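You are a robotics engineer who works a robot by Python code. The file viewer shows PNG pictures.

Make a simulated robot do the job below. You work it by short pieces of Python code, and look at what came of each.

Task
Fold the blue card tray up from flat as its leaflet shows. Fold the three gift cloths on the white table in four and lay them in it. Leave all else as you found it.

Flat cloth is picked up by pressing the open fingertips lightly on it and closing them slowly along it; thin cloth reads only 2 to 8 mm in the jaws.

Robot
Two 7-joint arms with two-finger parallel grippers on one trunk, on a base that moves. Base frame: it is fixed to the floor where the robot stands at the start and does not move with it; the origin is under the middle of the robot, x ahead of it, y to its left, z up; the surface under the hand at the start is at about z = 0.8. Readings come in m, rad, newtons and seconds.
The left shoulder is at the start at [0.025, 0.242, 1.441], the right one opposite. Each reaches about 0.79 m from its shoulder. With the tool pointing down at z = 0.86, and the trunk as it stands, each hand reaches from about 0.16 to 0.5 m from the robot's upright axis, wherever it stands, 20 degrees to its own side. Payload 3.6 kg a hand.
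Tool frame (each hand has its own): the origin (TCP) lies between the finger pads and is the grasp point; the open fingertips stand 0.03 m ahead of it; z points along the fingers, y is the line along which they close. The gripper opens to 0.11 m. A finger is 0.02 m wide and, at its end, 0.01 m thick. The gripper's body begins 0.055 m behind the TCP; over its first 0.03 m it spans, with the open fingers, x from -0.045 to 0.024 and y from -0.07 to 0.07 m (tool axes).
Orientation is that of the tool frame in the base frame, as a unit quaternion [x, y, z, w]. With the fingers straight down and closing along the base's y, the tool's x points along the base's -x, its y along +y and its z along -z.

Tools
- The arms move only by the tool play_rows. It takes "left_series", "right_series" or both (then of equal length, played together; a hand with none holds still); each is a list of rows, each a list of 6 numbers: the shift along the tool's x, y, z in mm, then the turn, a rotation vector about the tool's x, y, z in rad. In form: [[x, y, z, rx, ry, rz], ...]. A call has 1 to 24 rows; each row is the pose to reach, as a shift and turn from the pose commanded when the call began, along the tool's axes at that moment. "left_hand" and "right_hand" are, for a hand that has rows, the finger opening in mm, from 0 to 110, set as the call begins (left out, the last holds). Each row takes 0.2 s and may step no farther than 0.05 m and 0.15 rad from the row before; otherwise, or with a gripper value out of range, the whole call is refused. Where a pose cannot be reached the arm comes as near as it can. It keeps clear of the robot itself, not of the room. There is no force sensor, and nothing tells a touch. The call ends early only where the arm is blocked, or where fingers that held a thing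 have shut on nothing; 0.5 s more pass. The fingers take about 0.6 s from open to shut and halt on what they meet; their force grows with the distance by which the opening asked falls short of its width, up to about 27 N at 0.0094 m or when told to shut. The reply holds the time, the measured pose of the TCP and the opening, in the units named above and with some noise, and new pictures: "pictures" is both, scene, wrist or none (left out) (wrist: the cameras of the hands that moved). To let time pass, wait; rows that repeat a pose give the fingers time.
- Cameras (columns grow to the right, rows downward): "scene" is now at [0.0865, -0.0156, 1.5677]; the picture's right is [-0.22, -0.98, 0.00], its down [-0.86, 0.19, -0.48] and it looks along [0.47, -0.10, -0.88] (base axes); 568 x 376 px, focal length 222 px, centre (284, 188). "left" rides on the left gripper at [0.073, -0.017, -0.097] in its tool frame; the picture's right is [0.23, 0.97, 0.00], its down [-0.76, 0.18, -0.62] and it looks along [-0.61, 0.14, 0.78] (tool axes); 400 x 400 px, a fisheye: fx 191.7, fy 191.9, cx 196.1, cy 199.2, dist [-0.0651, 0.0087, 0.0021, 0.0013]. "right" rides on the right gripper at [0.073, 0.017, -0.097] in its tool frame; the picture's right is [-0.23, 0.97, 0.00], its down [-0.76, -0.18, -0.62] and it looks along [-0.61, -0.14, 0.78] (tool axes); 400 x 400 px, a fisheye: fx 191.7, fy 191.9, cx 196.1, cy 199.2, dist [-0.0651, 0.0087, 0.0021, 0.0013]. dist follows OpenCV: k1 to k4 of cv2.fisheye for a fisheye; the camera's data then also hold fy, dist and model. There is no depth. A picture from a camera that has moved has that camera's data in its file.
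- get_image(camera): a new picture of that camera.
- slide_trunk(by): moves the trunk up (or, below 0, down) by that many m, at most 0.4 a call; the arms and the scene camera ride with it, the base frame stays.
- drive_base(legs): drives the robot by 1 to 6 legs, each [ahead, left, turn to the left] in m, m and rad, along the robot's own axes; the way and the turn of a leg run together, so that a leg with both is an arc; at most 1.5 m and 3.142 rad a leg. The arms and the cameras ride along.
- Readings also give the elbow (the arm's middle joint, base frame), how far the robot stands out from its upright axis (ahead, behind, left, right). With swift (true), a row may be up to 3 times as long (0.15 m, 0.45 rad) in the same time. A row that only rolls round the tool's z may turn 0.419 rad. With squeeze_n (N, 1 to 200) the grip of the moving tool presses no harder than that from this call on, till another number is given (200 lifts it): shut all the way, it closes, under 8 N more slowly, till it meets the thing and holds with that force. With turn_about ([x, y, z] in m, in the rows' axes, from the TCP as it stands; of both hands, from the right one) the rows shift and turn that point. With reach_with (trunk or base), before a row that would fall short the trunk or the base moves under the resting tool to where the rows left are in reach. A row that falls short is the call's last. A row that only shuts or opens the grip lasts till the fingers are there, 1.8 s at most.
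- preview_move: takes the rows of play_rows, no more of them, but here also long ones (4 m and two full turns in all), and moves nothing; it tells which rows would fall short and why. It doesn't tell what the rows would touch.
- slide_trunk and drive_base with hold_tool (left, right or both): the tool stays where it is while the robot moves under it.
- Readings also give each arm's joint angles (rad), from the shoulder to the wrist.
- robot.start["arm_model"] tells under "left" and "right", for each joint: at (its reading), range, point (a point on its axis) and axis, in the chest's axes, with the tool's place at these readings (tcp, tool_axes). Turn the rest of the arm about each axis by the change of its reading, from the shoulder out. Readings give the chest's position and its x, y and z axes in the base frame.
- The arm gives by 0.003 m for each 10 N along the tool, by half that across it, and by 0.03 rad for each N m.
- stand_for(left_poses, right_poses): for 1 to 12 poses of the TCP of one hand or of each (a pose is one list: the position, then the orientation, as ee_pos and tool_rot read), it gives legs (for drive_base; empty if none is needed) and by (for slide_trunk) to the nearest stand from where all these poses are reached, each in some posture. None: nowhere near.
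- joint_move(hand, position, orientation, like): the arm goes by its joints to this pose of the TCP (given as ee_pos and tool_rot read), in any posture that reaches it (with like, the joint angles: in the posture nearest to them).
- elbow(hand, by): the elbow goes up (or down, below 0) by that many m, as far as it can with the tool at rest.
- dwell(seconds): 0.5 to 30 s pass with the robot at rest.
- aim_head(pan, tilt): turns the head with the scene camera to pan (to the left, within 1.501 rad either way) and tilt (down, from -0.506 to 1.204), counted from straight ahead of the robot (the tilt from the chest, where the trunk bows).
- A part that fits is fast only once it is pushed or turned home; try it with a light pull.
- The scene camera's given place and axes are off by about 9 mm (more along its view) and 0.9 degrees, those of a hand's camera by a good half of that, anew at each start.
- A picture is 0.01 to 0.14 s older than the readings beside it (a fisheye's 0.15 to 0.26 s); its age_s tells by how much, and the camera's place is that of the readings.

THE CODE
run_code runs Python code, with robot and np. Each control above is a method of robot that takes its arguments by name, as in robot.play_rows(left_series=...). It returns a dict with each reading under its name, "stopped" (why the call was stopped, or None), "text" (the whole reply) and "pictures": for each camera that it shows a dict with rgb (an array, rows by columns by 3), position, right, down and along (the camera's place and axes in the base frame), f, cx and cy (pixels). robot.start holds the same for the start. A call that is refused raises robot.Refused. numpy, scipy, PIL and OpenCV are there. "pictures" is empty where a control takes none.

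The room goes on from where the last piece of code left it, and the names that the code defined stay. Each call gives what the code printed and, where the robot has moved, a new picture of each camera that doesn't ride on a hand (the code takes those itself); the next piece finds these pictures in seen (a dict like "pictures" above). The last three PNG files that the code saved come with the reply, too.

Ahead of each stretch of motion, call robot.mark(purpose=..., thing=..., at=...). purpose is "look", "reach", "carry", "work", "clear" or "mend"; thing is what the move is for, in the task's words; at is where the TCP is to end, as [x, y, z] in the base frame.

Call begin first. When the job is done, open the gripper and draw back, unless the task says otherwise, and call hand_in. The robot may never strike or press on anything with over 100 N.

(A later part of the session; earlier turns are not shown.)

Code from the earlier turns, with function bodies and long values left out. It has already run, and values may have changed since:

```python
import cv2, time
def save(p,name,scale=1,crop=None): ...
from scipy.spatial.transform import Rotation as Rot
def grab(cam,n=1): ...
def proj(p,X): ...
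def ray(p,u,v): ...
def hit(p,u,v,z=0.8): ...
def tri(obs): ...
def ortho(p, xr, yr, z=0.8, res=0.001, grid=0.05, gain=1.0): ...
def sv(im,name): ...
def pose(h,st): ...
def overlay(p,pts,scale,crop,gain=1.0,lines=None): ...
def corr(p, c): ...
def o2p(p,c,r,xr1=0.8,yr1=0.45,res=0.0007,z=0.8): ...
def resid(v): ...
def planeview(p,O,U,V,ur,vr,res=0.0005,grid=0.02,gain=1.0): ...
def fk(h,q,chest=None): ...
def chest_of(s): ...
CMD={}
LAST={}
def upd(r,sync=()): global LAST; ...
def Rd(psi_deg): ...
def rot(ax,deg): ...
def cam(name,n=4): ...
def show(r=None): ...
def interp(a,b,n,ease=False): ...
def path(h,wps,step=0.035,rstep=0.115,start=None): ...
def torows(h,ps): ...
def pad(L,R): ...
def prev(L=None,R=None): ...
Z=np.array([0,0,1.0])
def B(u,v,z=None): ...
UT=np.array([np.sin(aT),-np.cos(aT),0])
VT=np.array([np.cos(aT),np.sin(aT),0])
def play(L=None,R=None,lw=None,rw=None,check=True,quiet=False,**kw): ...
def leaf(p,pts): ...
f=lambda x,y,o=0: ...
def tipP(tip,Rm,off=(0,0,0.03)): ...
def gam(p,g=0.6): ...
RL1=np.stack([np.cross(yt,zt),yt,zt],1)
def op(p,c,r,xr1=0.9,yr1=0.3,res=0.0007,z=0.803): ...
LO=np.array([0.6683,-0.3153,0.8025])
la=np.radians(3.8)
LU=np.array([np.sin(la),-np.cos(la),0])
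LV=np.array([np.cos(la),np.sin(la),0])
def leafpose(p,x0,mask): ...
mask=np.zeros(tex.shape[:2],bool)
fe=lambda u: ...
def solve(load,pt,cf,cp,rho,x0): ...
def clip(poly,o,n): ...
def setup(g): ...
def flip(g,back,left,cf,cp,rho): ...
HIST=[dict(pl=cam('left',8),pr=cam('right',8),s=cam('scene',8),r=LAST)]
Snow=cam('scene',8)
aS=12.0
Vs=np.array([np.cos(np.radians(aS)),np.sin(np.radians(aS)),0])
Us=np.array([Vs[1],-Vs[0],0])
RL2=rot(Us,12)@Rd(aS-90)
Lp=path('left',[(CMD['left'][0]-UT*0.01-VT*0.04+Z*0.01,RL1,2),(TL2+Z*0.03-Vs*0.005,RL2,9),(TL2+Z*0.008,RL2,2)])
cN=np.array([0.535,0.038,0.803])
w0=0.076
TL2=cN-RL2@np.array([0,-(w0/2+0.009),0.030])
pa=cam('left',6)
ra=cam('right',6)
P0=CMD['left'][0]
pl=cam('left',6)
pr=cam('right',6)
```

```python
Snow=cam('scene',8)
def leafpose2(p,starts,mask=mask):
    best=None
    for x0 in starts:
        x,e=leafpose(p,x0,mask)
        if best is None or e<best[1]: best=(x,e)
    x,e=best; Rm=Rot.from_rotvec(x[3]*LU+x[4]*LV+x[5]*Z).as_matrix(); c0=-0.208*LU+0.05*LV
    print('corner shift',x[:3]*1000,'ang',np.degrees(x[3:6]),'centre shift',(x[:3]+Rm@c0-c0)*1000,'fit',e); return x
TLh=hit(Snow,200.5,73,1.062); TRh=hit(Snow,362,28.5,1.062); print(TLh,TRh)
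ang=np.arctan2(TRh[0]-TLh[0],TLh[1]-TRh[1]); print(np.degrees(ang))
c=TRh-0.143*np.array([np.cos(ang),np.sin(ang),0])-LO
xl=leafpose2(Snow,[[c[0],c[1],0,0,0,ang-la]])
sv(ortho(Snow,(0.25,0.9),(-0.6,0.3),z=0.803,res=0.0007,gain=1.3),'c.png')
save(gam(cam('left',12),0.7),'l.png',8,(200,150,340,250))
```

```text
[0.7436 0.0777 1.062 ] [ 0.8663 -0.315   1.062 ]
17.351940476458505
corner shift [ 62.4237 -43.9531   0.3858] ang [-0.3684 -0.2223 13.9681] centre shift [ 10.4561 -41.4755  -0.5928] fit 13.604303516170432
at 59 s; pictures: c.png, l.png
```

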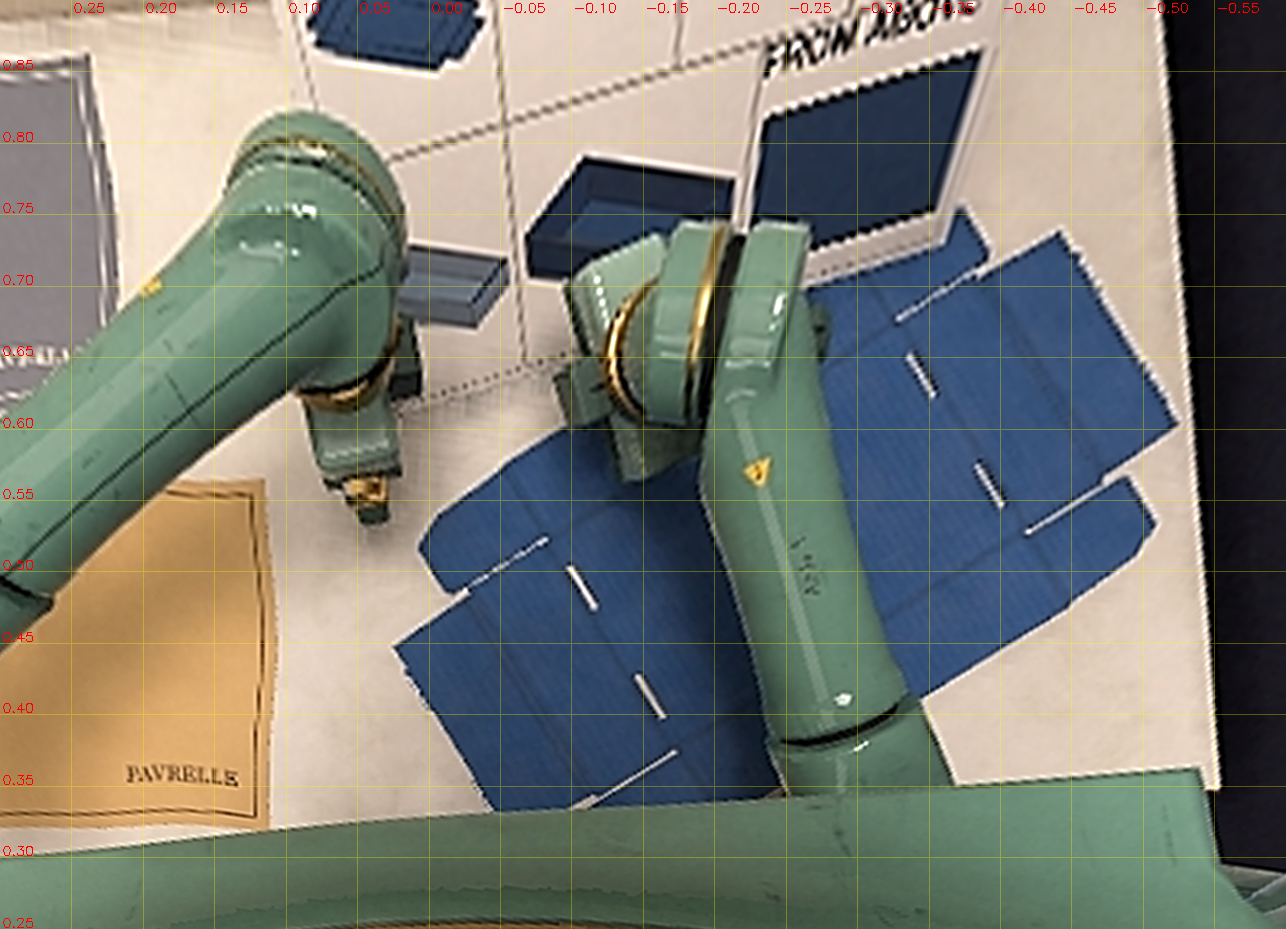

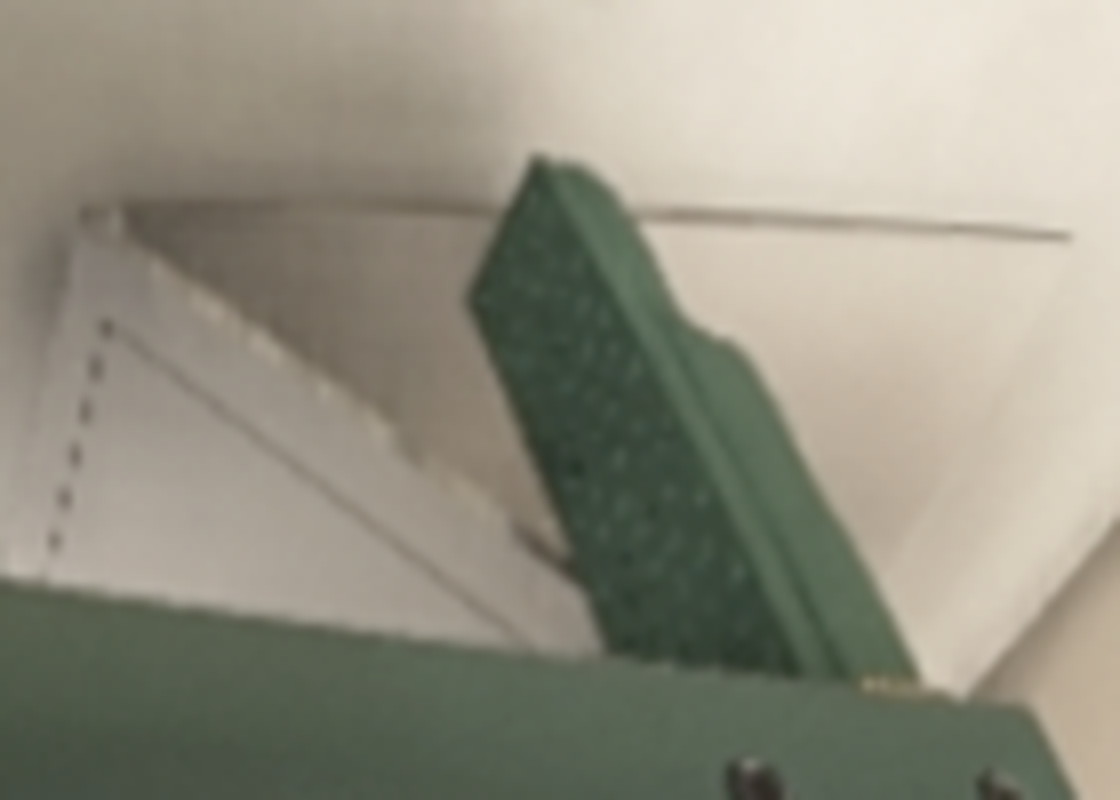

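```python
aS=18.5; Vs=np.array([np.cos(np.radians(aS)),np.sin(np.radians(aS)),0]); Us=np.array([Vs[1],-Vs[0],0])
RL2=rot(Us,12)@Rd(aS-90); w0=0.072
cN=np.array([0.528,-0.016,0.803]); TL2=cN-RL2@np.array([0,-(w0/2+0.009),0.030]); print(TL2,'far tip',TL2+RL2@np.array([0,w0/2+0.009,0.028]))
CMD['right']=pose('right',LAST)
robot.mark(purpose='mend',thing='leaflet',at=list(TL2))
play(path('left',[(CMD['left'][0]+Z*0.022,None,1)]),path('right',[(CMD['right'][0]+Z*0.015-VT*0.01,None,1)]),quiet=True)
play(path('left',[([0.553,0.04,0.858],RL2,2),(TL2+Z*0.014-Vs*0.005,RL2,3),(TL2+Z*0.004,RL2,1),(TL2-Z*0.012,RL2,3)]),lw=72)
pa=cam('left',6); ra=cam('right',6)
save(gam(pa,0.7),'l.png',2.5)
```

```text
[ 0.5638 -0.004   0.8417] far tip [0.6111 0.0118 0.8237]
left [ 0.5644 -0.0042  0.8393] err mm [ 0.6 -0.2  9.6] rot err [-0.011  0.018 -0.004] w 0.0711 elbow [0.3811, 0.2289, 0.9859] q [0.684, 0.061, -1.096, 1.59, 1.133, -2.185, 0.546]
right [ 0.6035 -0.1108  0.8485] err mm [-0.8  0.2  0.7] rot err [ 0.002 -0.001  0.   ] w 0.0 elbow [0.2851, -0.2741, 0.931] q [0.173, 0.091, -0.386, 1.953, 2.623, 1.857, 1.052]
t 61.8 stopped None base [0.1612, -0.0243, 0.083] out [0.47, 0.3, 0.31, 0.32] chest [0.1949, -0.0205, 1.2419]
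at 62 s; pictures: scene, l.png
```

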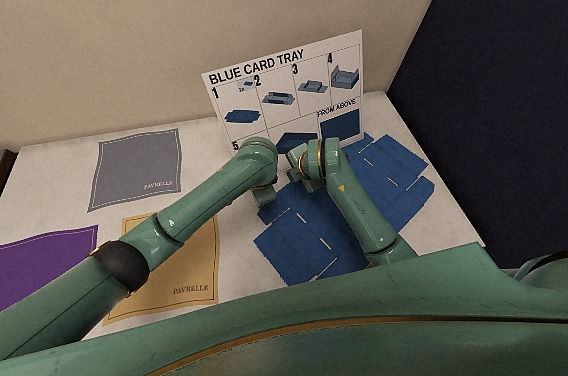

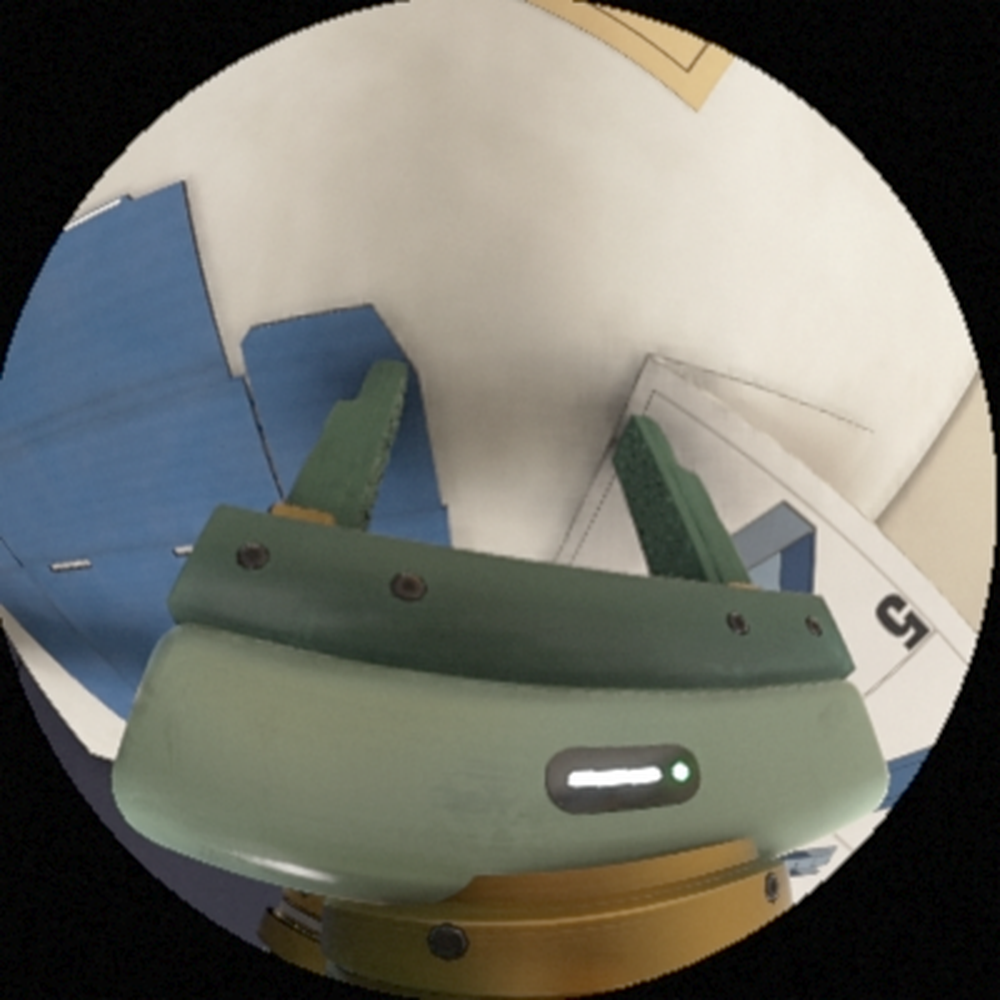

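```python
P0=CMD['left'][0]
play(path('left',[(P0+RL2[:,1]*0.012,RL2,3),(P0+RL2[:,1]*0.012,RL2,2)]),lw=103)
pl=cam('left',6); pr=cam('right',6)
sv(np.hstack([gam(pa,.7)['rgb'],gam(pl,.7)['rgb']]).repeat(2,0).repeat(2,1),'l.png')
sv(np.hstack([gam(ra,.6)['rgb'],gam(pr,.6)['rgb']]).repeat(2,0).repeat(2,1),'r.png')
```

```text
left [ 0.5715 -0.0037  0.8402] err mm [-3.5 -3.4  8. ] rot err [-0.015  0.022 -0.011] w 0.0805 elbow [0.385, 0.229, 0.9891] q [0.702, 0.061, -1.089, 1.569, 1.141, -2.166, 0.52]
right [ 0.6029 -0.1116  0.8488] err mm [-1.4 -0.6  1. ] rot err [ 0.004 -0.002 -0.001] w 0.0 elbow [0.2851, -0.2741, 0.931] q [0.173, 0.091, -0.387, 1.955, 2.621, 1.859, 1.052]
t 62.8 stopped None base [0.1612, -0.0245, 0.082] out [0.47, 0.3, 0.31, 0.32] chest [0.1945, -0.0214, 1.2414]
at 64 s; pictures: scene, l.png, r.png
```

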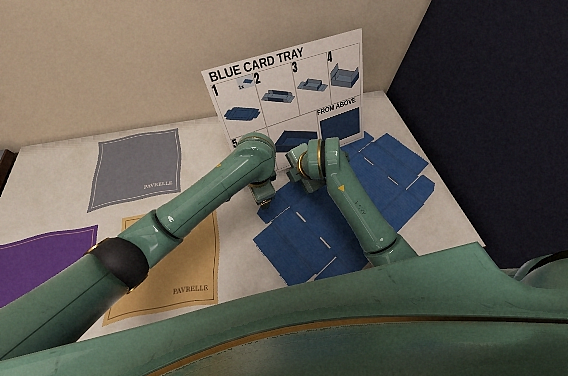

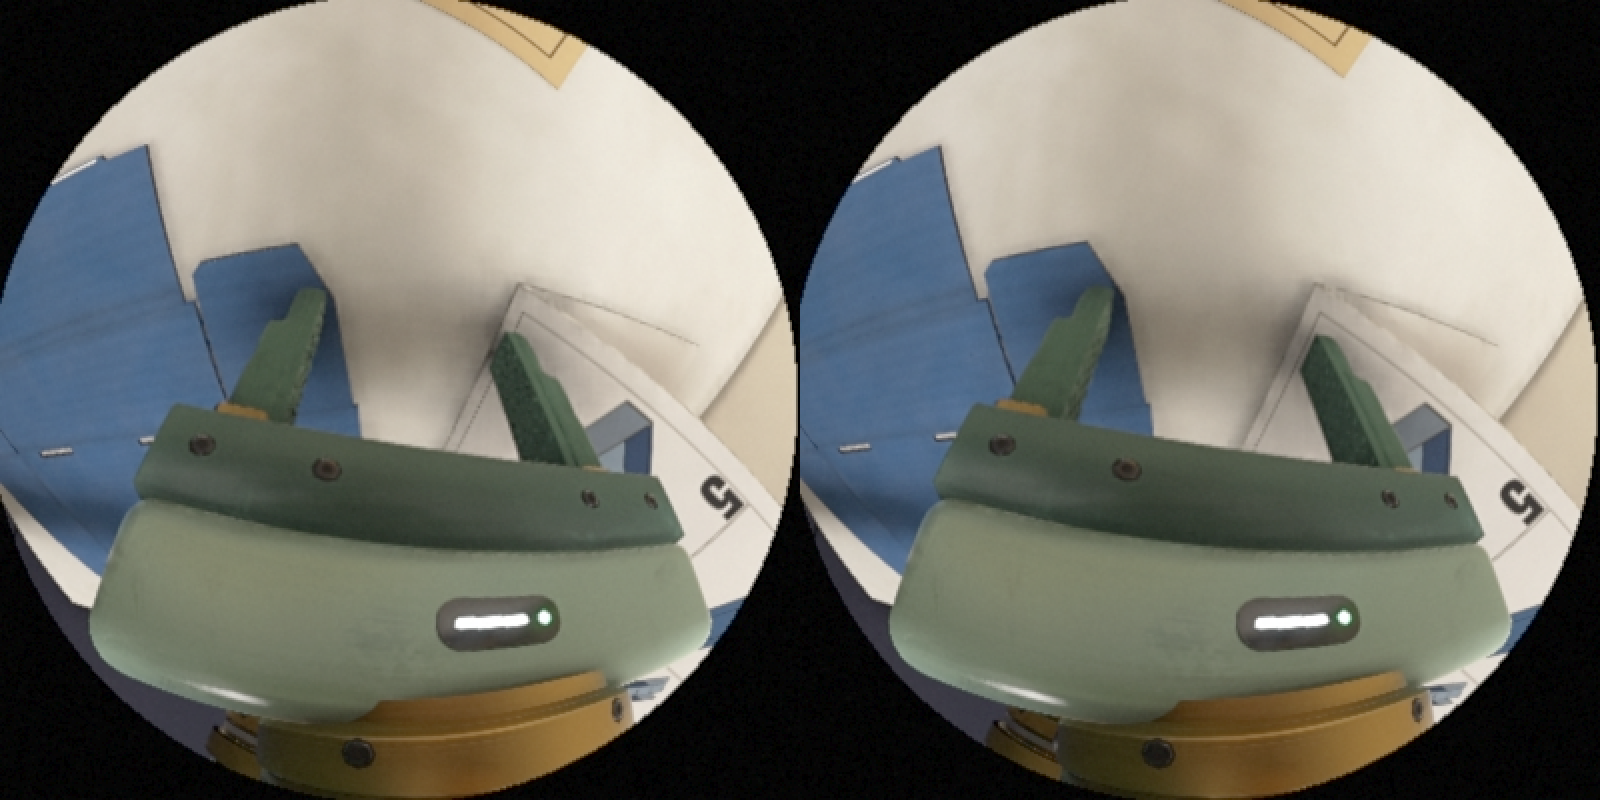

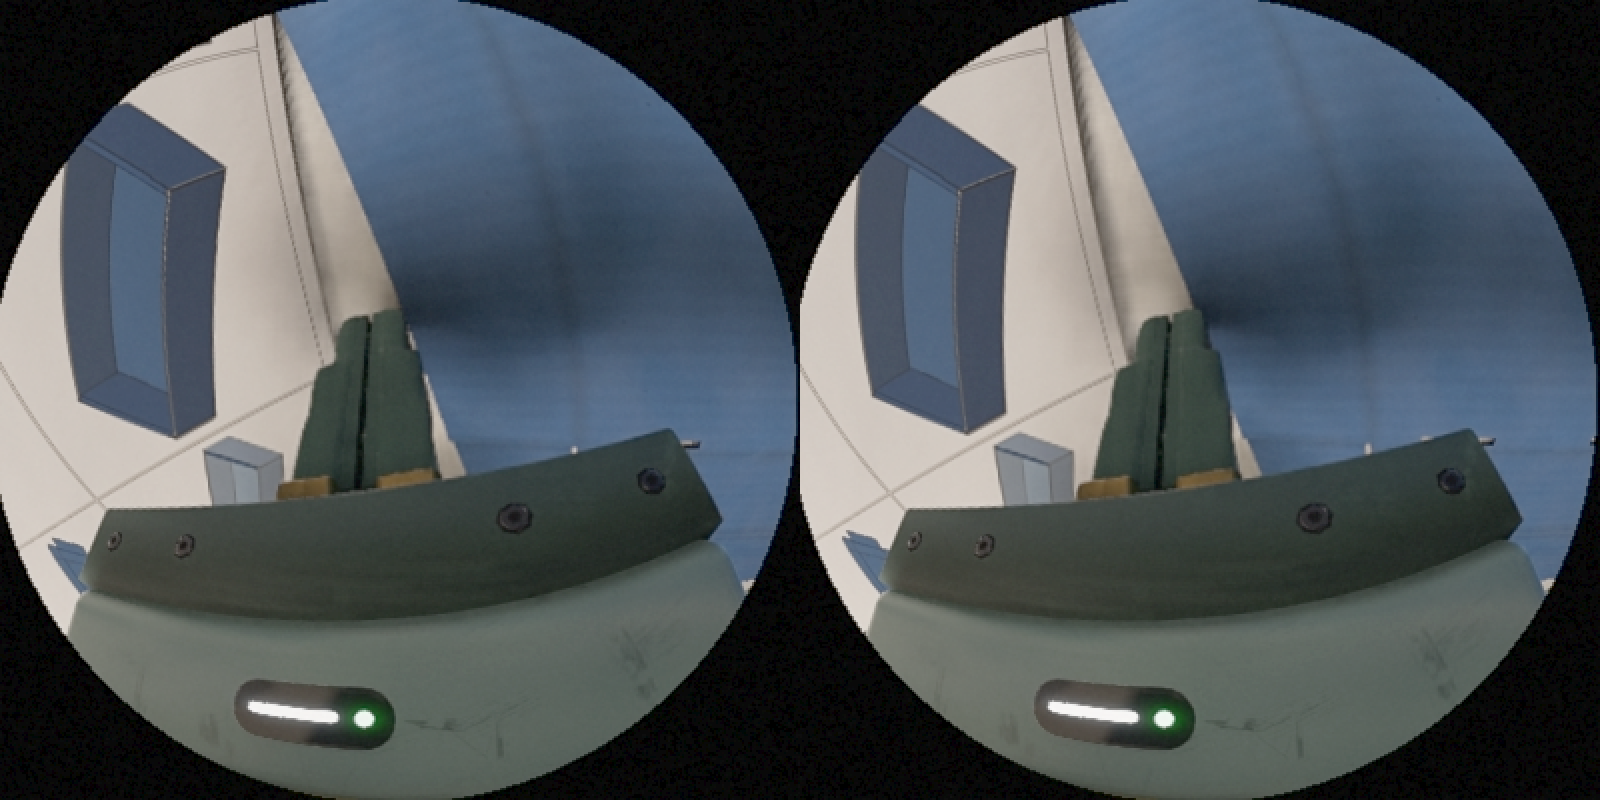

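```python
for i in range(4):
    r=robot.dwell(seconds=3); upd(r); print(r['t'],r['left_width'],r['left_ee_pos'])
pl2=cam('left',6)
sv(np.hstack([gam(pl,.7)['rgb'],gam(pl2,.7)['rgb']]).repeat(2,0).repeat(2,1),'l.png')
```

```text
69.1 0.092 [0.5739, -0.0026, 0.8407]
72.2 0.0953 [0.575, -0.002, 0.8409]
75.3 0.0975 [0.5758, -0.0018, 0.8414]
78.3 0.099 [0.5763, -0.0014, 0.8414]
at 78 s; pictures: scene, l.png
```

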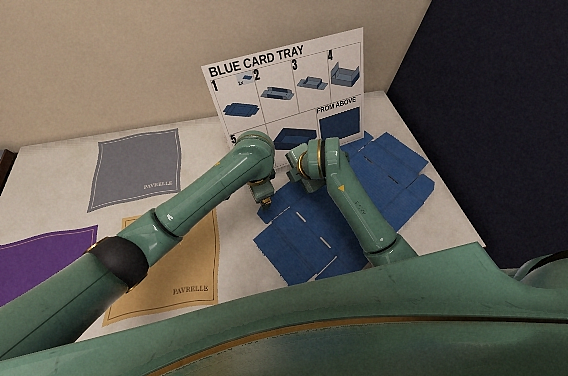

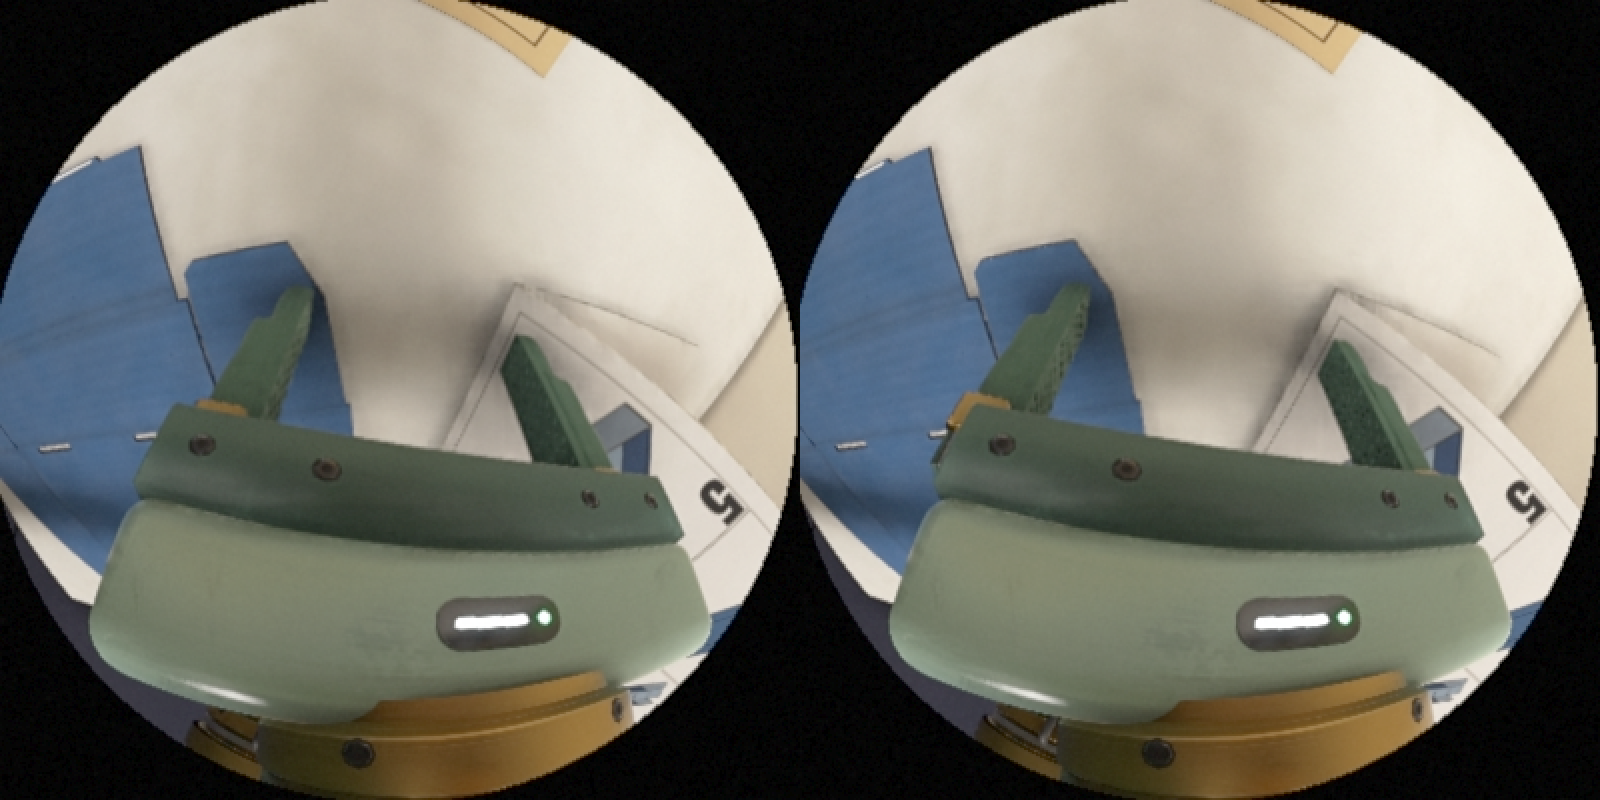

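```python
Snow=cam('scene',8); xl=leafpose2(Snow,[[0.06,-0.044,0,0,0,np.radians(12)],[0.06,-0.044,0,0,0,np.radians(13)]])
hd=la+xl[5]; Vl=np.array([np.cos(hd),np.sin(hd),0]); Ul=np.array([Vl[1],-Vl[0],0]); Cn=LO+xl[:3]; Cn[2]=0.803
RB=rot(Ul,15)@Rd(np.degrees(hd)+90)
tipB=Cn-Ul*0.014-Vl*0.016
robot.mark(purpose='mend',thing='leaflet',at=list(tipP(tipB,RB)))
Rp=path('right',[(tipP(tipB-Vl*0.03+Z*0.035,RB),RB,8),(tipP(tipB+Z*0.012,RB),RB,2)])
t0=time.time(); play(None,Rp); print('real s',time.time()-t0)
pr=cam('right',6)
sv(planeview(gam(pr,0.6),Cn,Ul,Vl,(-0.1,0.08),(-0.09,0.08),res=0.0002,grid=0.01),'b.png')
```

```text
corner shift [ 65.518  -44.2506   2.5661] ang [-0.9664 -0.3296 11.2837] centre shift [ 23.5481 -41.269    0.8555] fit 9.423119678301672
left [ 0.5771 -0.0014  0.8415] err mm [ 2.1 -1.1  9.3] rot err [-0.015  0.026 -0.006] w 0.1001 elbow [0.387, 0.228, 0.99] q [0.709, 0.058, -1.079, 1.56, 1.148, -2.169, 0.515]
right [ 0.7068 -0.3524  0.8445] err mm [-0.4 -0.2  0.5] rot err [0.005 0.002 0.003] w 0.0 elbow [0.3881, -0.2879, 0.9671] q [0.52, 0.094, 0.339, 1.459, 2.541, 2.044, 0.361]
t 80.8 stopped None base [0.1612, -0.0244, 0.083] out [0.56, 0.3, 0.31, 0.48] chest [0.1962, -0.0209, 1.2411]
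real s 3.47329044342041
at 81 s; pictures: scene, b.png
```

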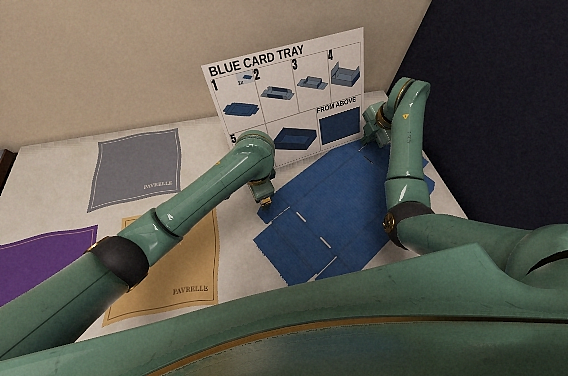

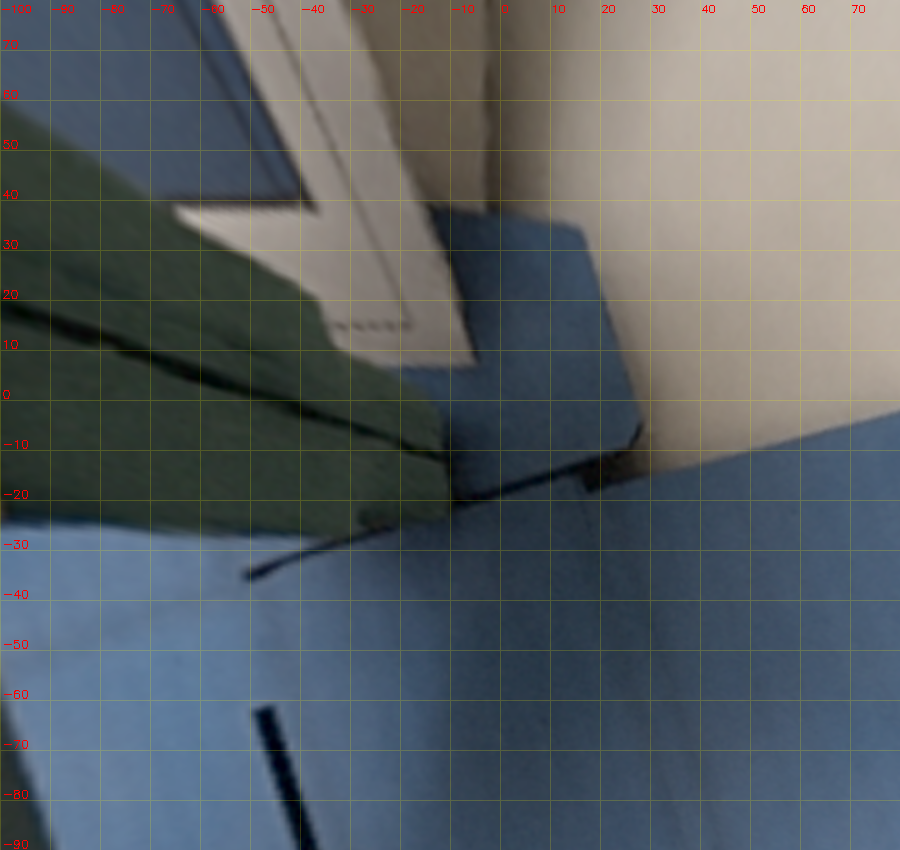

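```python
tipB=Cn-Ul*0.017-Vl*0.005; tipB[2]=0.8015
PLc=pose('left',LAST)[0].copy(); PLc[2]=0.8365
play(path('left',[(PLc,RL2,3)]),path('right',[(tipP(tipB+Z*0.008,RB),RB,1),(tipP(tipB,RB),RB,2)]))
Ct=np.array([0.646,-0.330,0.803]); dA=-11.3
def moved(pose0,c0,c1,deg,n):
    out=[]
    for i in range(1,n+1):
        s=i/n; s=0.5*s+0.25*(1-np.cos(np.pi*s)); Rm=rot(Z,deg*s); out.append((c0+(c1-c0)*s+Rm@(pose0[0]-c0),Rm@pose0[1]))
    return out
Lp=moved(CMD['left'],Cn,Ct,dA,9); Rp=moved(CMD['right'],Cn,Ct,dA,9)
robot.mark(purpose='mend',thing='leaflet',at=list(Rp[-1][0]))
play(Lp,Rp)
Snow=cam('scene',8); xl=leafpose2(Snow,[[-0.02,-0.015,0,0,0,0],[-0.015,-0.02,0,0,0,0.02]])
pr=cam('right',6); save(gam(pr,0.6),'r.png',2.5)
sv(ortho(Snow,(0.25,0.9),(-0.6,0.3),z=0.803,res=0.0007,gain=1.3),'c.png')
```

```text
left [ 0.5765 -0.001   0.8437] err mm [-0.6  0.4  7.2] rot err [-0.006  0.009  0.004] w 0.101 elbow [0.387, 0.228, 0.99] q [0.709, 0.056, -1.086, 1.562, 1.133, -2.175, 0.531]
right [ 0.7148 -0.3481  0.8381] err mm [-2.3 -1.6  7.6] rot err [0.    0.003 0.003] w 0.0006 elbow [0.397, -0.2771, 0.9718] q [0.557, 0.061, 0.37, 1.395, 2.519, 1.983, 0.363]
t 81.8 stopped None base [0.1611, -0.0244, 0.083] out [0.57, 0.3, 0.31, 0.47] chest [0.1936, -0.0202, 1.2416]
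left [0.5622 0.0484 0.8426] err mm [-0.3 -3.5  6.1] rot err [-0.012  0.024 -0.   ] w 0.1022 elbow [0.374, 0.2881, 0.9889] q [0.684, 0.251, -1.084, 1.754, 1.203, -2.121, 0.318]
right [ 0.6348 -0.3162  0.8372] err mm [ 2.7 -2.3  6.7] rot err [-0.001 -0.015 -0.003] w 0.0 elbow [0.3178, -0.238, 0.9381] q [0.286, -0.082, 0.349, 1.817, 2.375, 2.098, 0.508]
t 83.9 stopped None base [0.1613, -0.0244, 0.083] out [0.49, 0.3, 0.36, 0.43] chest [0.1961, -0.0217, 1.2413]
corner shift [ -8.0991 -14.9394  -0.7058] ang [-0.0734  0.8719  1.4558] centre shift [-13.4641 -14.1137   2.4079] fit 7.432134972889973
at 84 s; pictures: scene, r.png, c.png
```

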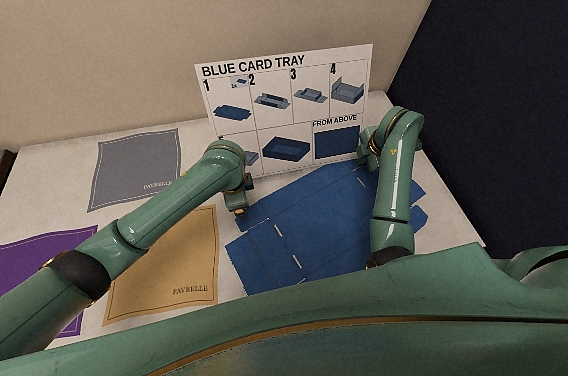

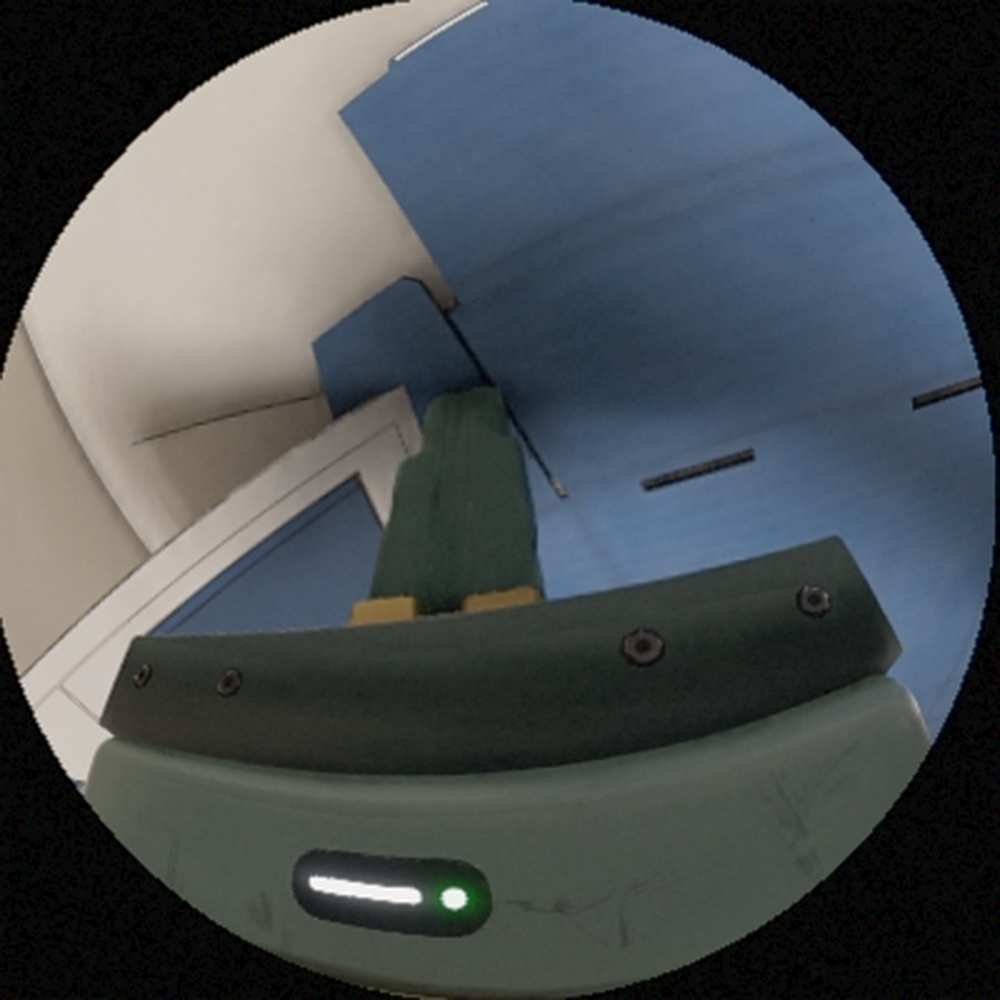

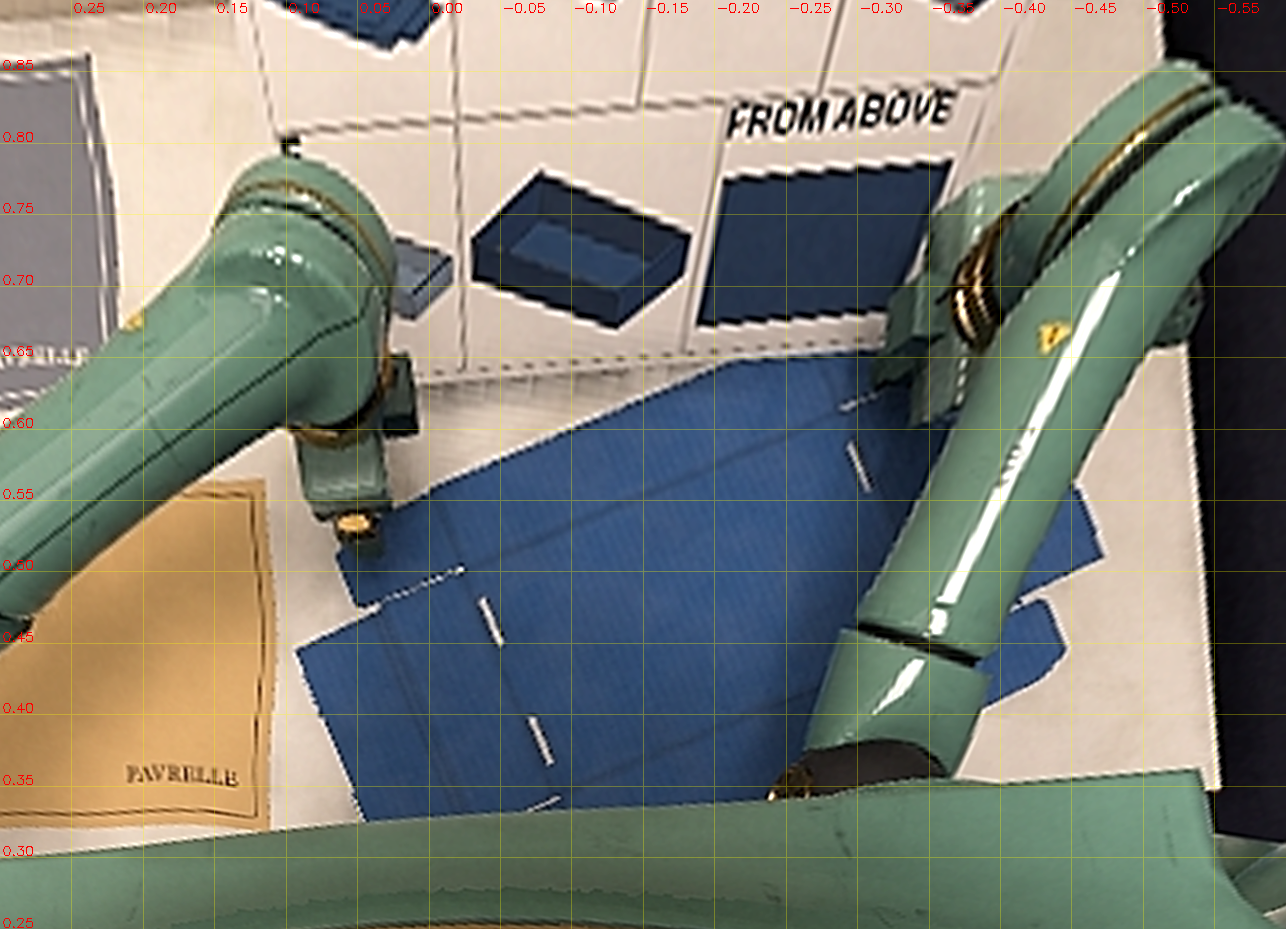

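```python
hd=np.radians(5.3); Vl=np.array([np.cos(hd),np.sin(hd),0]); Ul=np.array([Vl[1],-Vl[0],0])
RA=rot(Vl,-20)@rot(Ul,15)@Rd(5.3-90); print(RA)
cA=np.array([0.620,-0.169,0.803]); TA=cA-RA@np.array([0.01,-0.009,0.030]); print(TA)
robot.mark(purpose='mend',thing='leaflet',at=list(TA))
play(path('left',[(CMD['left'][0]+Z*0.025-Vl*0.005,None,2)]),quiet=True)
play(path('left',[(TA+Z*0.025-Vl*0.02,RA,7),(TA+Z*0.005,RA,2),(TA-Z*0.006,RA,2)]),lw=0)
pl=cam('left',6); save(gam(pl,0.6),'l.png',2.5)
```

```text
[[-0.0868  0.9536  0.2882]
 [ 0.9357  0.1774 -0.305 ]
 [-0.342   0.2432 -0.9077]]
[ 0.6208 -0.1676  0.8358]
left [ 0.6205 -0.1678  0.8356] err mm [-0.3 -0.2  5.8] rot err [-0.004 -0.005 -0.004] w 0.0 elbow [0.4082, 0.1331, 1.0249] q [0.819, -0.255, -1.168, 1.066, 0.845, -1.382, 0.021]
right [ 0.6337 -0.3151  0.8371] err mm [ 1.6 -1.2  6.6] rot err [ 0.001 -0.014 -0.003] w 0.0 elbow [0.317, -0.239, 0.9379] q [0.284, -0.082, 0.347, 1.817, 2.374, 2.103, 0.506]
t 87.3 stopped None base [0.1613, -0.0244, 0.083] out [0.49, 0.3, 0.31, 0.43] chest [0.1961, -0.0204, 1.2414]
at 87 s; pictures: scene, l.png
```

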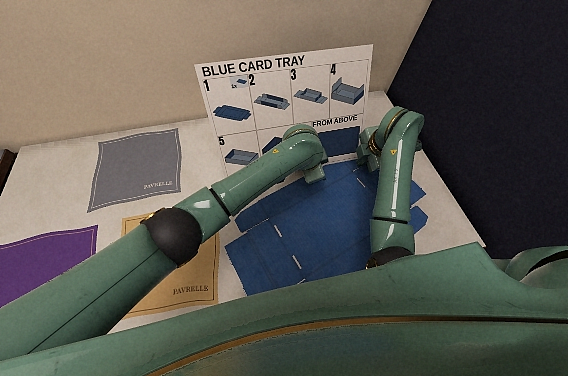

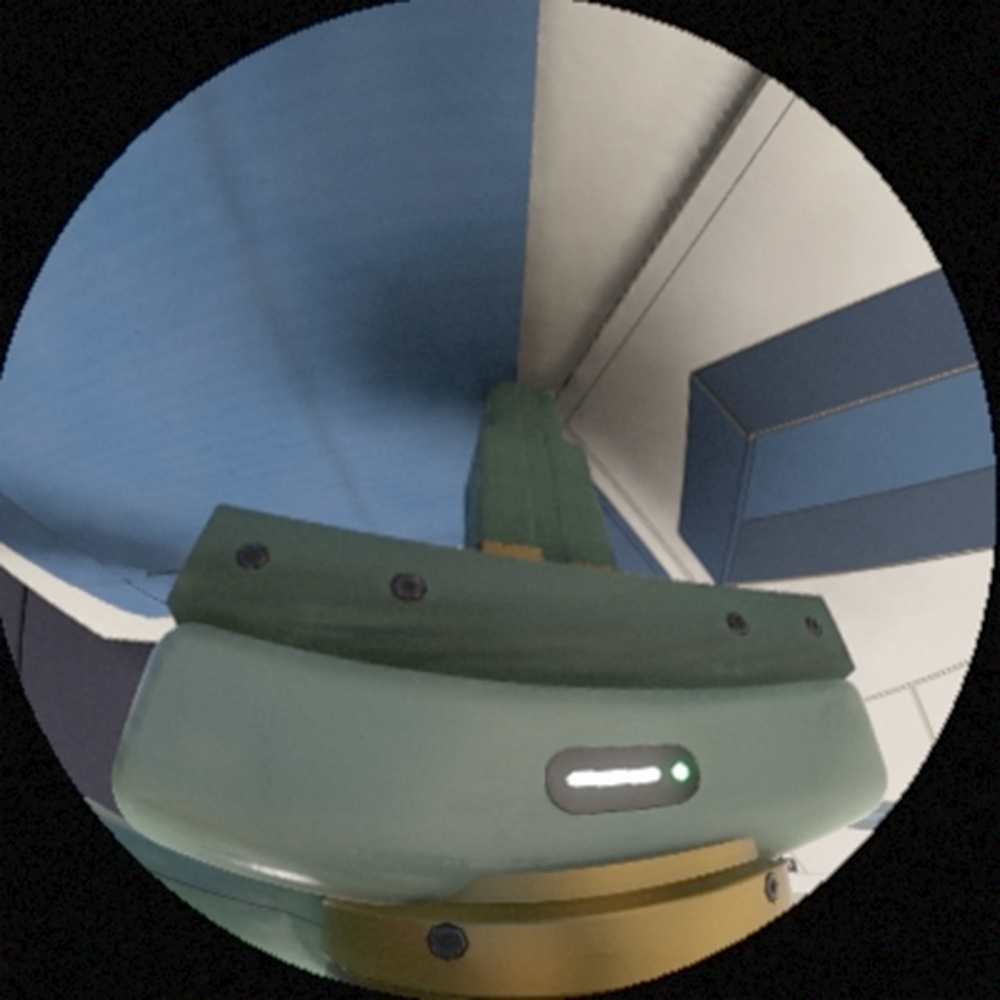

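```python
RBn=CMD['right'][1]
def rebase(h,press):
    P,_=pose(h,LAST); return P-Z*press
play(path('left',[(rebase('left',0.013),None,2)]),path('right',[(rebase('right',0.012),None,2)]),quiet=True)
play(path('left',[(CMD['left'][0]+RA[:,1]*0.0045,None,1),(CMD['left'][0]+RA[:,1]*0.0045,None,2)]),path('right',[(CMD['right'][0]-RBn[:,1]*0.006,None,1),(CMD['right'][0]-RBn[:,1]*0.006,None,2)]),lw=24,rw=28)
pl0=cam('left',4); pr0=cam('right',4)
for i in range(4):
    r=robot.dwell(seconds=5); upd(r); print(r['t'],r['left_width'],r['right_width'])
show()
pl=cam('left',4); pr=cam('right',4)
sv(np.hstack([gam(pl0,.6)['rgb'],gam(pl,.6)['rgb']]).repeat(2,0).repeat(2,1),'l.png')
sv(np.hstack([gam(pr0,.6)['rgb'],gam(pr,.6)['rgb']]).repeat(2,0).repeat(2,1),'r.png')
```

```text
left [ 0.6224 -0.1684  0.834 ] err mm [-2.4 -1.4 10.3] rot err [-0.017 -0.008 -0.002] w 0.0029 elbow [0.408, 0.1312, 1.0259] q [0.824, -0.262, -1.164, 1.038, 0.846, -1.349, -0.003]
right [ 0.6374 -0.315   0.8384] err mm [-2.1 -0.3 11.7] rot err [ 0.002 -0.001 -0.004] w 0.0122 elbow [0.3241, -0.241, 0.9399] q [0.309, -0.073, 0.346, 1.785, 2.365, 2.115, 0.503]
t 89.0 stopped None base [0.161, -0.0244, 0.082] out [0.49, 0.3, 0.31, 0.43] chest [0.193, -0.0194, 1.2414]
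94.9 0.004 0.0122
100.0 0.0066 0.0121
105.2 0.0075 0.012
110.3 0.0083 0.012
left [ 0.624  -0.1672  0.8369] err mm [-0.8 -0.2 13.2] rot err [-0.004 -0.01  -0.006] w 0.0083 elbow [0.4098, 0.13, 1.027] q [0.829, -0.264, -1.162, 1.04, 0.848, -1.367, 0.002]
right [ 0.639  -0.3141  0.8385] err mm [-0.5  0.6 11.8] rot err [ 0.003 -0.011 -0.   ] w 0.012 elbow [0.324, -0.239, 0.9401] q [0.309, -0.079, 0.349, 1.787, 2.374, 2.1, 0.504]
t 110.3 stopped None base [0.1612, -0.0244, 0.083] out [0.49, 0.3, 0.31, 0.43] chest [0.1934, -0.019, 1.2414]
at 111 s; pictures: scene, l.png, r.png
```

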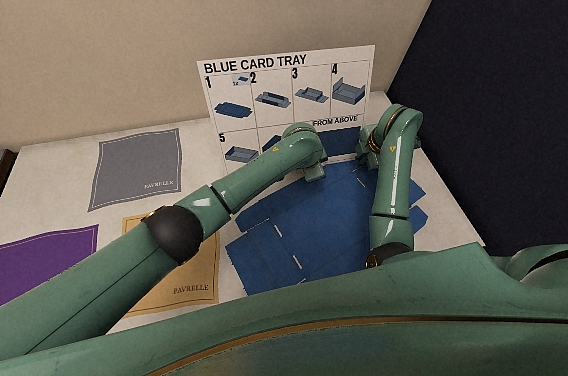

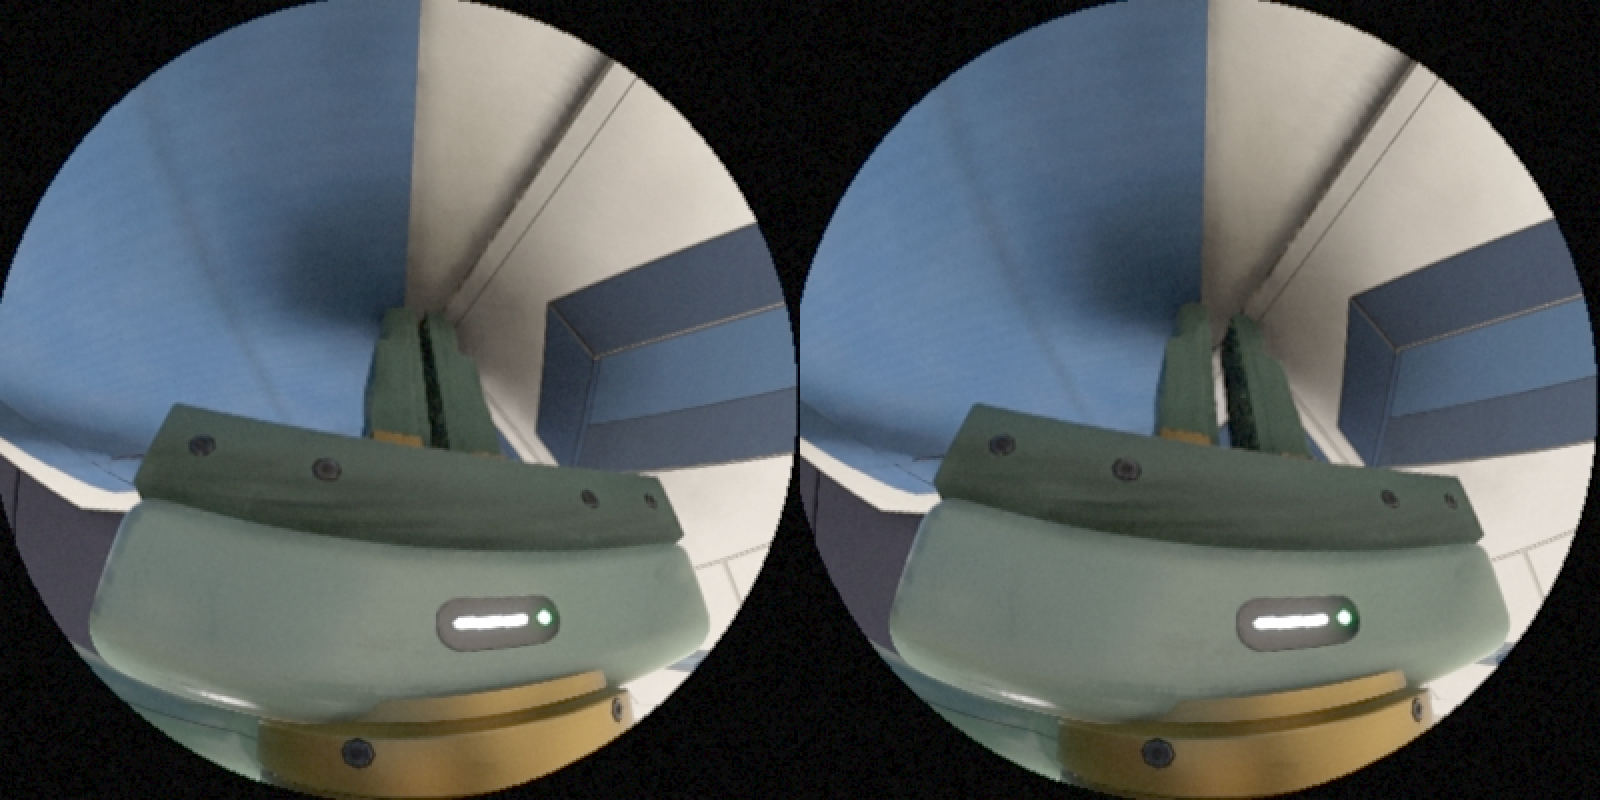

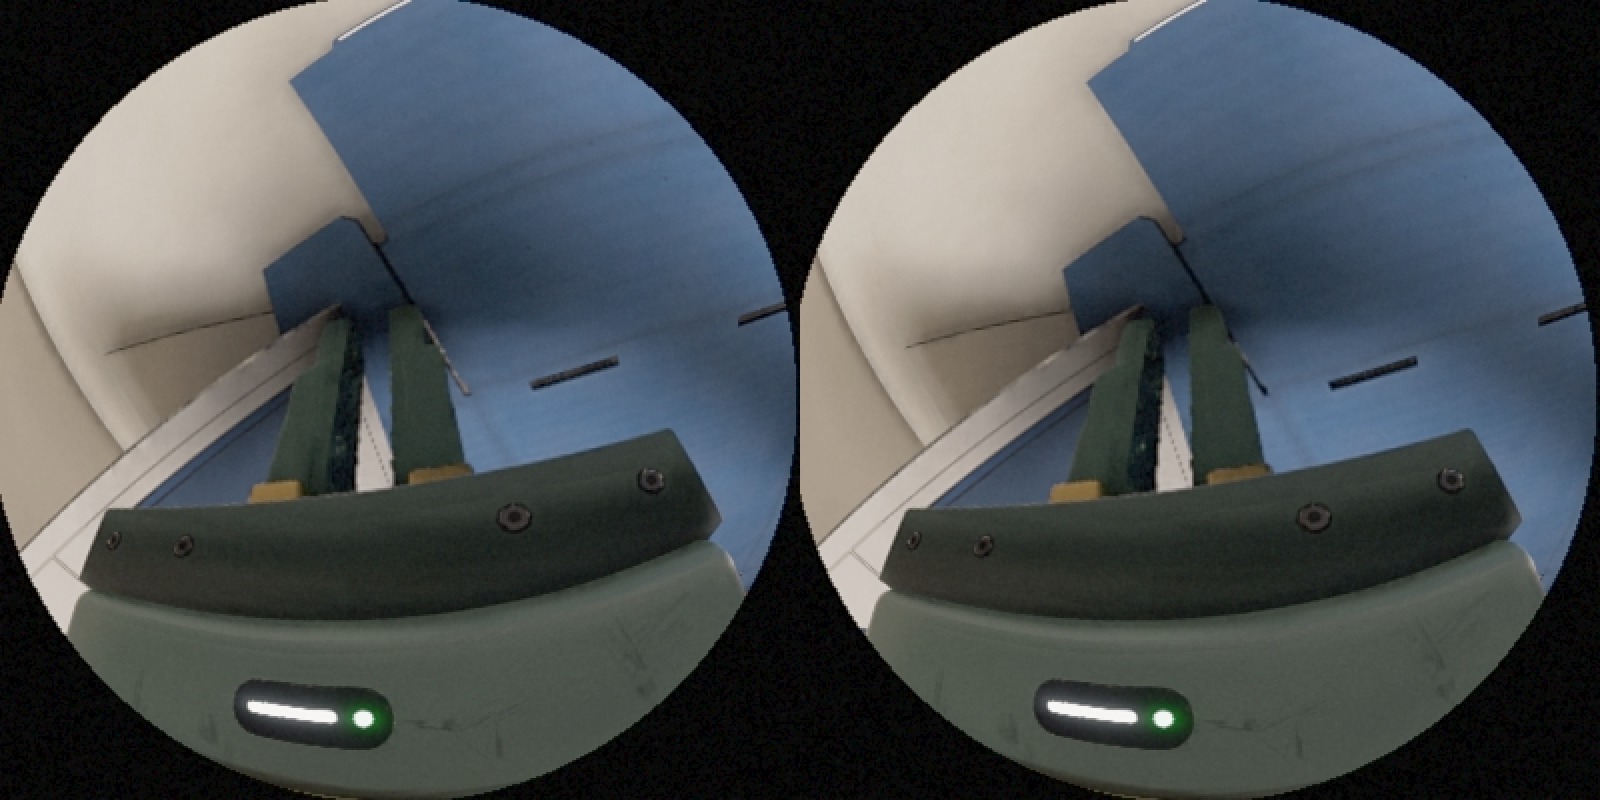

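```python
pr=cam('right',12); pl=cam('left',8); Snow=cam('scene',8)
xl=leafpose2(Snow,[[-0.005,-0.015,0,0,0,0.01]])
aB=np.radians(22.9); Vb=np.array([np.cos(aB),np.sin(aB),0]); Ub=np.array([Vb[1],-Vb[0],0])
sv(planeview(gam(pr,0.5),[0.616,-0.288,0.8035],Ub,Vb,(-0.04,0.12),(-0.07,0.09),res=0.00016,grid=0.01),'a.png')
sv(planeview(gam(pl,0.6),[0.616,-0.288,0.8035],Ub,Vb,(-0.26,-0.05),(-0.03,0.14),res=0.0002,grid=0.01),'b.png')
```

```text
corner shift [-12.4247 -12.9776  -0.7543] ang [-0.1459  1.2222 -0.5271] centre shift [-10.4782 -13.3642   3.5476] fit 8.974857798435933
at 116 s; pictures: a.png, b.png
```

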